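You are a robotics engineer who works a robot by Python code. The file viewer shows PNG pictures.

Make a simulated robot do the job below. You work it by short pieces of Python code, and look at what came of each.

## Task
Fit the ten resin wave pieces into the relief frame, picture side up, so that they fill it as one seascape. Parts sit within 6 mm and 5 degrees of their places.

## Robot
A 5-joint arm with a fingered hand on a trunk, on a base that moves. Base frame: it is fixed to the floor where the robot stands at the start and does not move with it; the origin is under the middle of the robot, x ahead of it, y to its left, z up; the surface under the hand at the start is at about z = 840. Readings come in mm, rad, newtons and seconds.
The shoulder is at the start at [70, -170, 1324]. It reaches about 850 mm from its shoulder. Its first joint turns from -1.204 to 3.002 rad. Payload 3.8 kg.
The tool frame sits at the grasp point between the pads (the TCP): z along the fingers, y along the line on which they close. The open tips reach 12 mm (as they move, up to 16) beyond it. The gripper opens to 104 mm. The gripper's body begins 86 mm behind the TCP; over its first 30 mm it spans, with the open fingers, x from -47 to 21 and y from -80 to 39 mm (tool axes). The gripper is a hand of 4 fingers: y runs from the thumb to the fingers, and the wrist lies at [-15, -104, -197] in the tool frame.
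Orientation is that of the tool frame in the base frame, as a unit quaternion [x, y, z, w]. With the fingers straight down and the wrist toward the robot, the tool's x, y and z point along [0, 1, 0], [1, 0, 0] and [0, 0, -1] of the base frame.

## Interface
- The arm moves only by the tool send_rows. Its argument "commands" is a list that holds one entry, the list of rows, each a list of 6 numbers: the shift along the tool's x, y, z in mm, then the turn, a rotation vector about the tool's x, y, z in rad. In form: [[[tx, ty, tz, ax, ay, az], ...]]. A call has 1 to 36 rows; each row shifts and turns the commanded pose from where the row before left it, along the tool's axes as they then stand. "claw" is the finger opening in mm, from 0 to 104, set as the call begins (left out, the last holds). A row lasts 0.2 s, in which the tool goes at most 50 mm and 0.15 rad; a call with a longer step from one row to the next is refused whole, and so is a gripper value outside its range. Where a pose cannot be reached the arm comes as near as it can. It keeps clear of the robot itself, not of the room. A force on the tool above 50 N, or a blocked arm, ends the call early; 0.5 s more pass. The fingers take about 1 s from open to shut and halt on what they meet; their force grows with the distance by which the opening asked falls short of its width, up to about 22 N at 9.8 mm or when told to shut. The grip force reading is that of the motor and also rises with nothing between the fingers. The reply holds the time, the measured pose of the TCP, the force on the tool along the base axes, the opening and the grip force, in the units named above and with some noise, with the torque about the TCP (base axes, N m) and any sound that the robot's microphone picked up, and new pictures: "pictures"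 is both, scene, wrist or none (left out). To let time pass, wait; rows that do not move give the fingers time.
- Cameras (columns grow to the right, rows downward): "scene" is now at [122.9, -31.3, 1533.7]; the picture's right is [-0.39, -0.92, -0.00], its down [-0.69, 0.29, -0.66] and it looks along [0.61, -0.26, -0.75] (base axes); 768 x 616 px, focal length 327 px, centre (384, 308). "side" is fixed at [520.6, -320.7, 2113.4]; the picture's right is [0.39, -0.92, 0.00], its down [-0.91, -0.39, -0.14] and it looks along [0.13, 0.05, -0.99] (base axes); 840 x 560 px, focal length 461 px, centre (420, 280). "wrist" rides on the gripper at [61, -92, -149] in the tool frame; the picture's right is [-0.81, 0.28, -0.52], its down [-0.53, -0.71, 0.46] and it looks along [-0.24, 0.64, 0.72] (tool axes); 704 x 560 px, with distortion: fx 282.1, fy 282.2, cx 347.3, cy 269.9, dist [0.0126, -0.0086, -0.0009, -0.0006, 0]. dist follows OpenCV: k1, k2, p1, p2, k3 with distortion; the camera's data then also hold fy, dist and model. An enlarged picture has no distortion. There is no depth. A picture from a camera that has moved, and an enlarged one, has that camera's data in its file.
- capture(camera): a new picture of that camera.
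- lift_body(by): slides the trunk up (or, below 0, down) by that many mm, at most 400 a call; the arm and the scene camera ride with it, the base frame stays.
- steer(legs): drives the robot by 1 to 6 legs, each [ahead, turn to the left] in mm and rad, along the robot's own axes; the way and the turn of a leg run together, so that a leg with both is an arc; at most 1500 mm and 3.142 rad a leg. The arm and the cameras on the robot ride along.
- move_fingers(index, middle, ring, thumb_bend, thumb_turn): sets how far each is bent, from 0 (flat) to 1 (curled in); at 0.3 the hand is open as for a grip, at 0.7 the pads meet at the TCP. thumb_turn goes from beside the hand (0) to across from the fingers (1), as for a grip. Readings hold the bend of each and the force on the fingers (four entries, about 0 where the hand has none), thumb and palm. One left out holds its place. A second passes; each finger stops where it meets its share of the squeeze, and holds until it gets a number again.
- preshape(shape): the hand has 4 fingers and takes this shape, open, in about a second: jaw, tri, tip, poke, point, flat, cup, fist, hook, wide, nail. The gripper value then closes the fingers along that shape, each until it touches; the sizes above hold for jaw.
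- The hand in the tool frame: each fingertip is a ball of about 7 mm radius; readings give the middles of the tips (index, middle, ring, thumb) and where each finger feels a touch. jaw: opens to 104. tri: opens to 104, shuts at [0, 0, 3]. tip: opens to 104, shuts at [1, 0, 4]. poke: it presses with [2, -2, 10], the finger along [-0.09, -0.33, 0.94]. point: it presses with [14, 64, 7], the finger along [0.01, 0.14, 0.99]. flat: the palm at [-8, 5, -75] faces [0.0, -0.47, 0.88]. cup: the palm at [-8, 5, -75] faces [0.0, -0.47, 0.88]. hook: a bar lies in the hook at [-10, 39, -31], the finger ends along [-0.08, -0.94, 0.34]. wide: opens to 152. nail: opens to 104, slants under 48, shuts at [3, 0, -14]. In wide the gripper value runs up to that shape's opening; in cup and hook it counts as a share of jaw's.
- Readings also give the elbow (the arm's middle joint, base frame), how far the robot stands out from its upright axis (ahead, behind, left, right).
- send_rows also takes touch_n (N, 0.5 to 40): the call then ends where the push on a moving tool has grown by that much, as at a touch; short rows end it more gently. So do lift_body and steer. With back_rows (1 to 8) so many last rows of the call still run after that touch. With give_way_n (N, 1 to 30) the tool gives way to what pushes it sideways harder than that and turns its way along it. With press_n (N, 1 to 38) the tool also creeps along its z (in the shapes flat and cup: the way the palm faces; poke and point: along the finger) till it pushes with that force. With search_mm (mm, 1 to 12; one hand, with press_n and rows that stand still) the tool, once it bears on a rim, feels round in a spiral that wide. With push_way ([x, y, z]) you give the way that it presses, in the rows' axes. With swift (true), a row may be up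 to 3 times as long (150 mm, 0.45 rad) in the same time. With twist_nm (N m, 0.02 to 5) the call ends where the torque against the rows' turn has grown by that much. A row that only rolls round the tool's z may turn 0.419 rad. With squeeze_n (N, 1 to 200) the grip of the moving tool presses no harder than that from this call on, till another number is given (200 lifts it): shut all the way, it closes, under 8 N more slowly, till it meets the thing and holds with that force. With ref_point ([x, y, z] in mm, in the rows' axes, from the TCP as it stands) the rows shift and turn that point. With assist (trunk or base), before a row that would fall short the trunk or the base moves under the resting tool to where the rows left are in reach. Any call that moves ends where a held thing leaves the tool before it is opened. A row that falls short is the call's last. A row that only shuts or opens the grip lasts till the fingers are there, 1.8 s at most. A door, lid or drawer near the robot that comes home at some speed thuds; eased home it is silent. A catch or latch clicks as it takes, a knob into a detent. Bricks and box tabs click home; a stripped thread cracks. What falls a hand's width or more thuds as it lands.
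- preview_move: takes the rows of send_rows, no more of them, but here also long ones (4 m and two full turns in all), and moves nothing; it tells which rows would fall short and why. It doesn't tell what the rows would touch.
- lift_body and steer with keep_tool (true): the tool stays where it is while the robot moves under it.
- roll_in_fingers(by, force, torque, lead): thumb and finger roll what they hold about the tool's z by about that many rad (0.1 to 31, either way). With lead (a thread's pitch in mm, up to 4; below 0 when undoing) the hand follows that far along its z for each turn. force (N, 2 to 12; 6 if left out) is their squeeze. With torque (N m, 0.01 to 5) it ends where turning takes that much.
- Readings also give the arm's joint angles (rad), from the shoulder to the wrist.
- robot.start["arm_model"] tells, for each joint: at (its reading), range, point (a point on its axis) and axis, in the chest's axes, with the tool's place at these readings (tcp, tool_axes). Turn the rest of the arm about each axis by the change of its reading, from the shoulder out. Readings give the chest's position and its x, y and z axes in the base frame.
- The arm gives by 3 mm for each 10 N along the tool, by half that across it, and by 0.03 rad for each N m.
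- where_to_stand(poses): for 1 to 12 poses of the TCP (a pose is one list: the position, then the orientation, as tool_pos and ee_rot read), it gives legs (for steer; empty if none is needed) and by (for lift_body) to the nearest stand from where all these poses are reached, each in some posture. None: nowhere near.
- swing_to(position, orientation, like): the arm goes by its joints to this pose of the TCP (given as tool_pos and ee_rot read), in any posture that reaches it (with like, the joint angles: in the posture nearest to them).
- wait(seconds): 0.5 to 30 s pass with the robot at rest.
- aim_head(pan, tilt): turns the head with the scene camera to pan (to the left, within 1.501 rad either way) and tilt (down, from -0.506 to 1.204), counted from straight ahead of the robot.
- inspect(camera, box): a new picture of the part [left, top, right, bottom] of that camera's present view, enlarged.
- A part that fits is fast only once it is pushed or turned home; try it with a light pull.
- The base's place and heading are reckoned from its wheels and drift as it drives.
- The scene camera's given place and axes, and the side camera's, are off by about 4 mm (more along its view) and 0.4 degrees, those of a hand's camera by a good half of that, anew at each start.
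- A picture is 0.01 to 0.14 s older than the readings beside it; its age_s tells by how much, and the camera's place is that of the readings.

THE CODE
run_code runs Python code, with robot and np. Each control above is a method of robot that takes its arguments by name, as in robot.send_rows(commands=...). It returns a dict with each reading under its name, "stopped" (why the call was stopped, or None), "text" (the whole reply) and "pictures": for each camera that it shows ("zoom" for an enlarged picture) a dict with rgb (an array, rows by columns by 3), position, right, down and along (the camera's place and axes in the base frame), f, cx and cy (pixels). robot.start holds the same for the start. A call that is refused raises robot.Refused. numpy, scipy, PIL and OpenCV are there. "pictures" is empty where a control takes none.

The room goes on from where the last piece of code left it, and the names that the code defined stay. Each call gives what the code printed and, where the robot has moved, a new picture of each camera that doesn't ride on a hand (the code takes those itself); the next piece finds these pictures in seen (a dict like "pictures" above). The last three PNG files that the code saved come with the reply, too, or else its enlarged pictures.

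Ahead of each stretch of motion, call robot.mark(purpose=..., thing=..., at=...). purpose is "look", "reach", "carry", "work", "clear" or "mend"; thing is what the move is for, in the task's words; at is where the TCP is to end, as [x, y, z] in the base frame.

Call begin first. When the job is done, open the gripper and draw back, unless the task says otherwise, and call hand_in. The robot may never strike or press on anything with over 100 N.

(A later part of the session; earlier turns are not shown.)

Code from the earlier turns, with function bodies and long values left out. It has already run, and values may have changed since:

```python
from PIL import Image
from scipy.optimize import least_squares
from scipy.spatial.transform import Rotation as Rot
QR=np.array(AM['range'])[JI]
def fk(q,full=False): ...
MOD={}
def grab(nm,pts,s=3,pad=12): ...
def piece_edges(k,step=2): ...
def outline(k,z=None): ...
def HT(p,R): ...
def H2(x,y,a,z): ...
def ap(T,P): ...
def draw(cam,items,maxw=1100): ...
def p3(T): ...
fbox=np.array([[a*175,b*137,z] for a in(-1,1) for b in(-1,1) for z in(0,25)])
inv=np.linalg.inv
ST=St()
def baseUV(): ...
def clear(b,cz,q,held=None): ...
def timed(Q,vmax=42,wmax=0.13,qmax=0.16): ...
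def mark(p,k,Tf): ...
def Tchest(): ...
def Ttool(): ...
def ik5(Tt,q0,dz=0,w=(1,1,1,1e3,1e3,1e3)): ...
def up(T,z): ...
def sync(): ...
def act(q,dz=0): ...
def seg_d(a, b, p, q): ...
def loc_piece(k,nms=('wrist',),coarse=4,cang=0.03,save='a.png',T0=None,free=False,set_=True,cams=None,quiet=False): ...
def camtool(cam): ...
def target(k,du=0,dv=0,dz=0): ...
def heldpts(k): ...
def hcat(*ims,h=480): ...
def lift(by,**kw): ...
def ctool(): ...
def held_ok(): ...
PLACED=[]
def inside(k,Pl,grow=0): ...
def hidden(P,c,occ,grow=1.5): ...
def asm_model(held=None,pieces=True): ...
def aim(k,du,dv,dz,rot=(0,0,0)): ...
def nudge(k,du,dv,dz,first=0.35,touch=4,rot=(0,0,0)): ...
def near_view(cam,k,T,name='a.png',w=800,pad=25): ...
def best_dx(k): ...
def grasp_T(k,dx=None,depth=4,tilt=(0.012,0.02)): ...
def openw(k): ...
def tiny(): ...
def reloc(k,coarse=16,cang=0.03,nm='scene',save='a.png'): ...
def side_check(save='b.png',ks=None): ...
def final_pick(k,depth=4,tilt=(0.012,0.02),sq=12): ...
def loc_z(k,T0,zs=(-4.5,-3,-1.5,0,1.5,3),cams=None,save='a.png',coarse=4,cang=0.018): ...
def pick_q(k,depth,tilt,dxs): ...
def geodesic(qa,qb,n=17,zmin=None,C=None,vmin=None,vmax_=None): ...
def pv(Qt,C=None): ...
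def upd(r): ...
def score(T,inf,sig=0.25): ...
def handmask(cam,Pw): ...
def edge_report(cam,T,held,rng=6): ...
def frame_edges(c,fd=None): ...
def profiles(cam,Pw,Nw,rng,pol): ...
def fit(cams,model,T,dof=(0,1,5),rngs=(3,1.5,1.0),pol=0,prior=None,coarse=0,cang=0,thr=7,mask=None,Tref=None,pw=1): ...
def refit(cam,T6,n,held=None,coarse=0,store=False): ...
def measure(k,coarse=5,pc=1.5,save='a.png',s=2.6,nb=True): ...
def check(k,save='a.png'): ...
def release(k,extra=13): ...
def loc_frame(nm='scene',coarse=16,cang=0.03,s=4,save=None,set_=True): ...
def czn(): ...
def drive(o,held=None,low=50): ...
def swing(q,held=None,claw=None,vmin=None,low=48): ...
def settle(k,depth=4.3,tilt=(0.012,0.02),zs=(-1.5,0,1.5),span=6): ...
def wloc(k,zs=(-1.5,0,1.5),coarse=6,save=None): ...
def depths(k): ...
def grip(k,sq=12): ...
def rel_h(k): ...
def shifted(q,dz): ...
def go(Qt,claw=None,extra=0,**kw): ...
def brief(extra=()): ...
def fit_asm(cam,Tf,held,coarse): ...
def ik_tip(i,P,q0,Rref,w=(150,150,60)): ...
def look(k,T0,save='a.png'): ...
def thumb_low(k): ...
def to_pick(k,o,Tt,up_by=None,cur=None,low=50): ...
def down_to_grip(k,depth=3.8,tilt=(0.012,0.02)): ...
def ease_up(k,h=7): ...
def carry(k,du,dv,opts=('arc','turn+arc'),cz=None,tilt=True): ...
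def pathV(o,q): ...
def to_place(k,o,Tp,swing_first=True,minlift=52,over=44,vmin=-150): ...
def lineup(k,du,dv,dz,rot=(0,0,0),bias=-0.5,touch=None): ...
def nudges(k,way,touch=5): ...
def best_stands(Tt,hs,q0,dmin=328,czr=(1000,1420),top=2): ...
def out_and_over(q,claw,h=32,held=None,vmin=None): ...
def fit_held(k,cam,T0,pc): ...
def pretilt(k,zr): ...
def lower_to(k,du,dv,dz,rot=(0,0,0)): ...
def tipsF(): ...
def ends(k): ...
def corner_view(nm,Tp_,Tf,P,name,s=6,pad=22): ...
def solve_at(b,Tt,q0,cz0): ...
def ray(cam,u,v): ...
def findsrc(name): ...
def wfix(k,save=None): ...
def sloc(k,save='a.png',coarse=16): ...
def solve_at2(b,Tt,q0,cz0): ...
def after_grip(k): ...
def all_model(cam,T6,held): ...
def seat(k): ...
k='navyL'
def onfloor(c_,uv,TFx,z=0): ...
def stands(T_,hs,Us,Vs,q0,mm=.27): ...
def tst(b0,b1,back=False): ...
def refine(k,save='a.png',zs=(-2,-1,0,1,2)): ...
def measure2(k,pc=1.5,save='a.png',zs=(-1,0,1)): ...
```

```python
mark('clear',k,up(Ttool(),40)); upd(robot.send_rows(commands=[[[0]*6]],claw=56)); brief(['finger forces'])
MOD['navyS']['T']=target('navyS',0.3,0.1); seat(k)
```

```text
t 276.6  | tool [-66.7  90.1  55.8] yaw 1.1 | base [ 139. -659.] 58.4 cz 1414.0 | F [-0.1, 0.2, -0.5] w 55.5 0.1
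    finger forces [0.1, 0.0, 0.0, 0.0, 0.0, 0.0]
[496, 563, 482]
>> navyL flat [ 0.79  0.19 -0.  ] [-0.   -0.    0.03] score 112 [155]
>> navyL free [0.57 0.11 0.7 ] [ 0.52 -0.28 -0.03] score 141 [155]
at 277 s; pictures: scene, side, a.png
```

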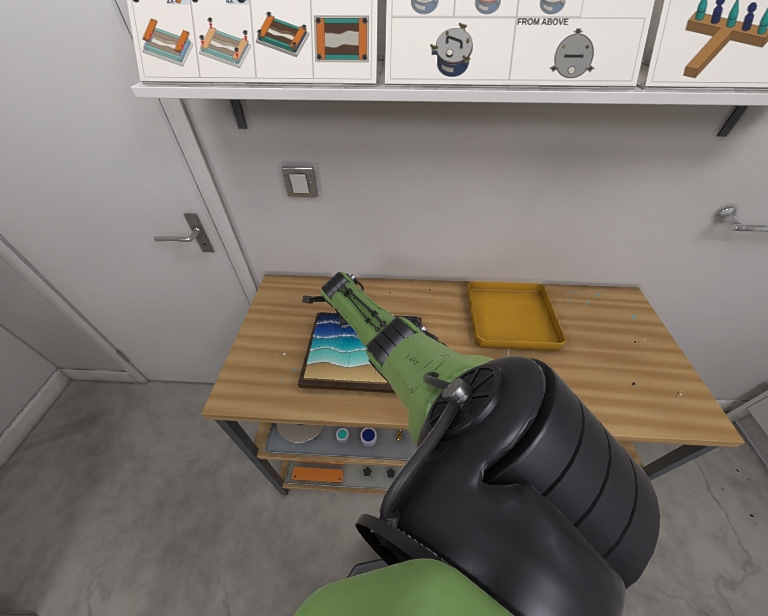

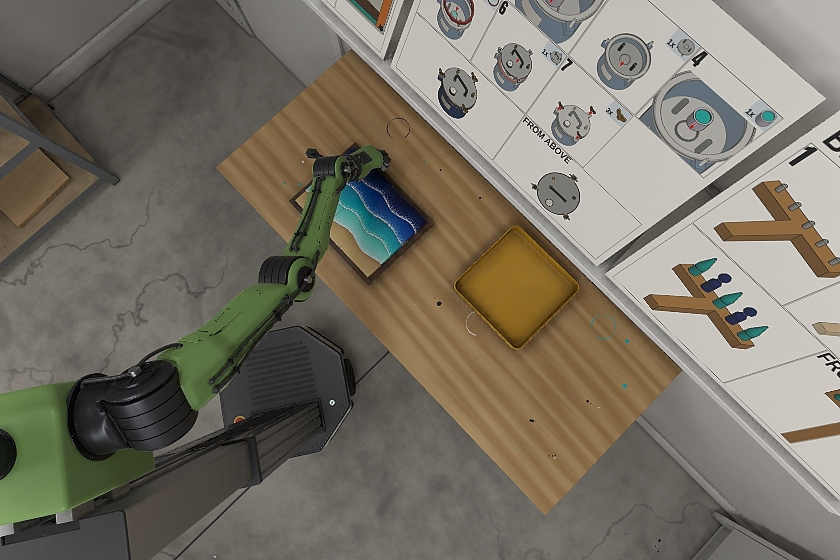

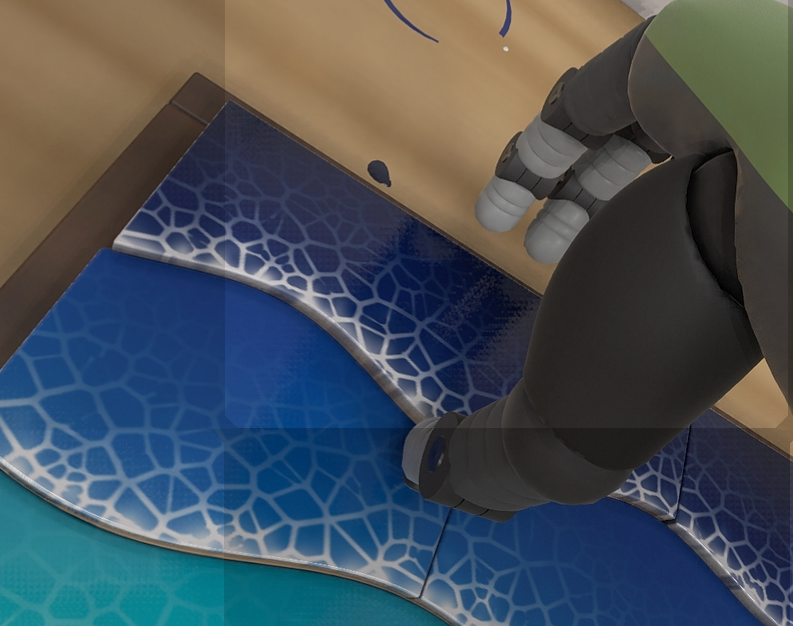

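```python
PLACED.append(k); sync(); C=Tchest()
def rs(q):
    T=C@HT(*fk(q)); return np.r_[(T[:3,3]-[330,-130,180])/10,T[:2,2]*10,(q-ST.qc)*1.0,np.clip(.3-np.minimum(q-QR[:,0],QR[:,1]-q),0,None)*20]
q=least_squares(rs,ST.qc).x; Te=act(q); print(q,Te[:3,3],Te[:3,2])
qa,e=ik5(up(act(ST.qc),30),ST.qc,w=(1,1,1,40,40,40)); Qg=geodesic(qa,q,12,zmin=fk(qa)[0][2]+14,C=C); Qt=timed(np.vstack([np.linspace(ST.qc,qa,3)[:-1],Qg]))
cl=np.array([clear(baseUV(),czn(),x) for x in Qt]); print(len(Qt),cl[:,1].round(),cl[:,0].min(),cl[:,2].min(),[(act(x)[:3,3]-Ttool()[:3,3]).round().tolist() for x in Qt[1:5]])
assert cl[3:,1].min()>58 and cl[:,0].min()>30 and cl[:,2].min()>25
mark('clear','relief frame',Te); go(Qt,claw=80); side_check()
cam=grab('scene',ap(ST.TF,fbox*[1.1,1.1,1]),s=6); Image.fromarray(cam['rgb']).save('a.png')
```

```text
[-0.96  1.12  2.09 -1.82  2.43] [ 313.41 -121.49  146.61] [ 0.33  0.28 -0.9 ]
16 [ 40.  47.  67.  80.  88.  91.  97. 101. 106. 108. 108. 109. 110. 112. 114. 116.] 166.0666725118664 192.08776384045154 [[4.0, 1.0, 6.0], [-4.0, 0.0, 27.0], [20.0, 0.0, 40.0], [50.0, -6.0, 47.0]]
t 279.9  | tool [ 314.  -122.3  147.3] yaw -39.3 | base [ 139. -659.] 58.4 cz 1414.0 | F [0.1, 0.5, 0.2] w 78.9 0.1
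side: frame [0.11 0.07] -0.05 217 [314]
   sandS [ 0.91 -0.16] 0.12 inl 199 [200] | held [0.95 0.  ]
   sandL [ 0.43 -0.84] 0.05 inl 199 [265] | held [ 0.47 -0.6 ]
   aquaS [-0.25 -0.97] 0.08 inl 137 [190] | held [-0.25 -0.39]
   aquaL [ 0.36 -0.38] -0.01 inl 211 [256] | held [ 0.45 -0.23]
   tealS [ 0.86 -1.  ] 0.06 inl 166 [198] | held [ 1.  -0.8]
   tealL [-0.02 -0.79] 0.08 inl 213 [251] | held [ 0.05 -0.55]
   blueS [-1.09 -0.99] 0.03 inl 151 [163] | held [-1.  -0.6]
   blueL [-0.58 -1.12] -0.01 inl 208 [269] | held [-0.7 -0.8]
   navyS [ 1.09 -0.61] 0.56 inl 149 [208] | held [0.3 0.1]
   navyL [ 0.25 -0.32] 0.23 inl 205 [236] | held [0.79 0.19]
at 280 s; pictures: scene, side, b.png, a.png
```

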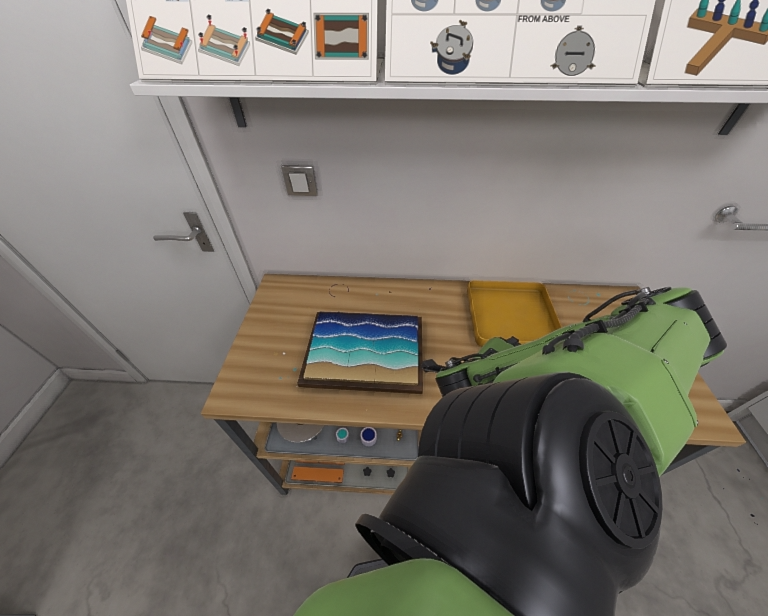

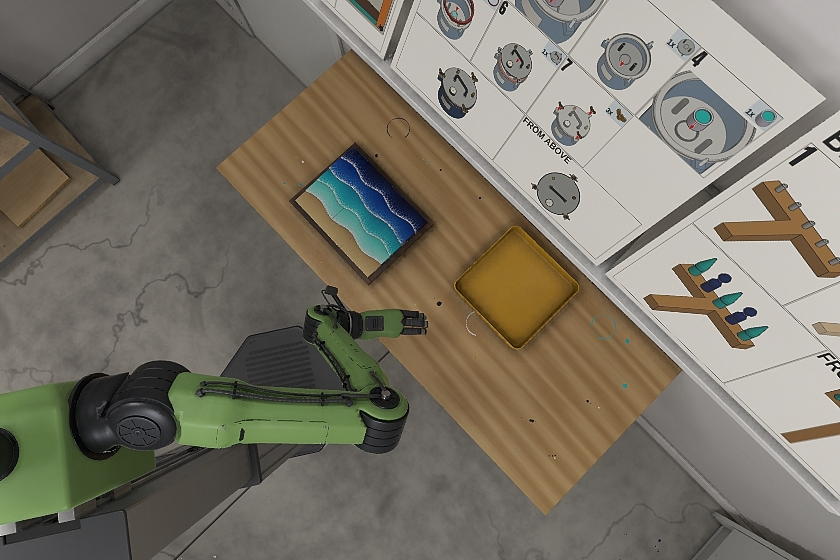

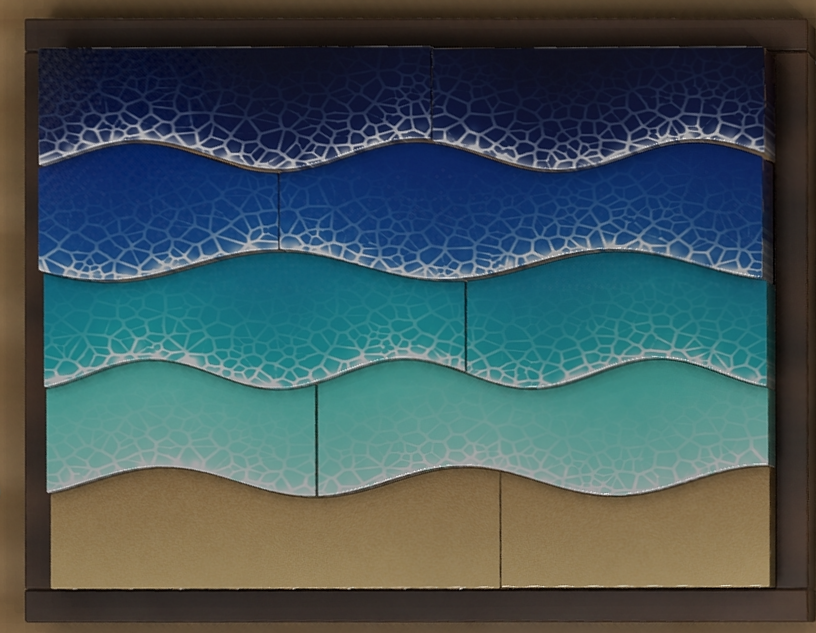

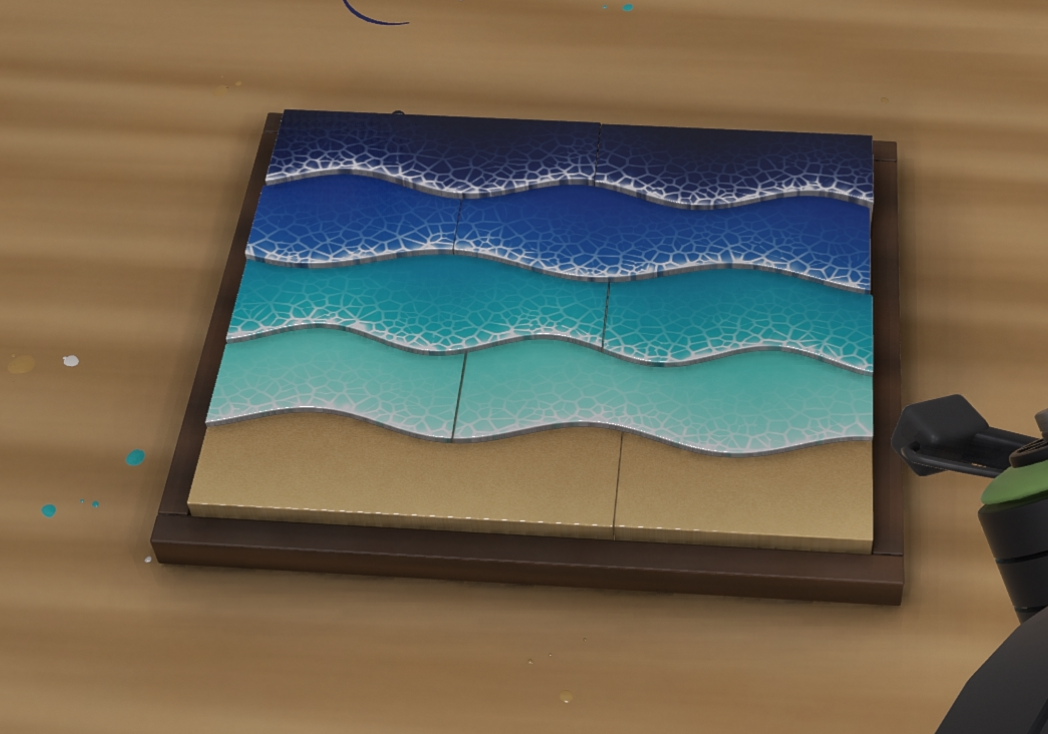

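Request:
hand_in()

```text
Handed in.
```

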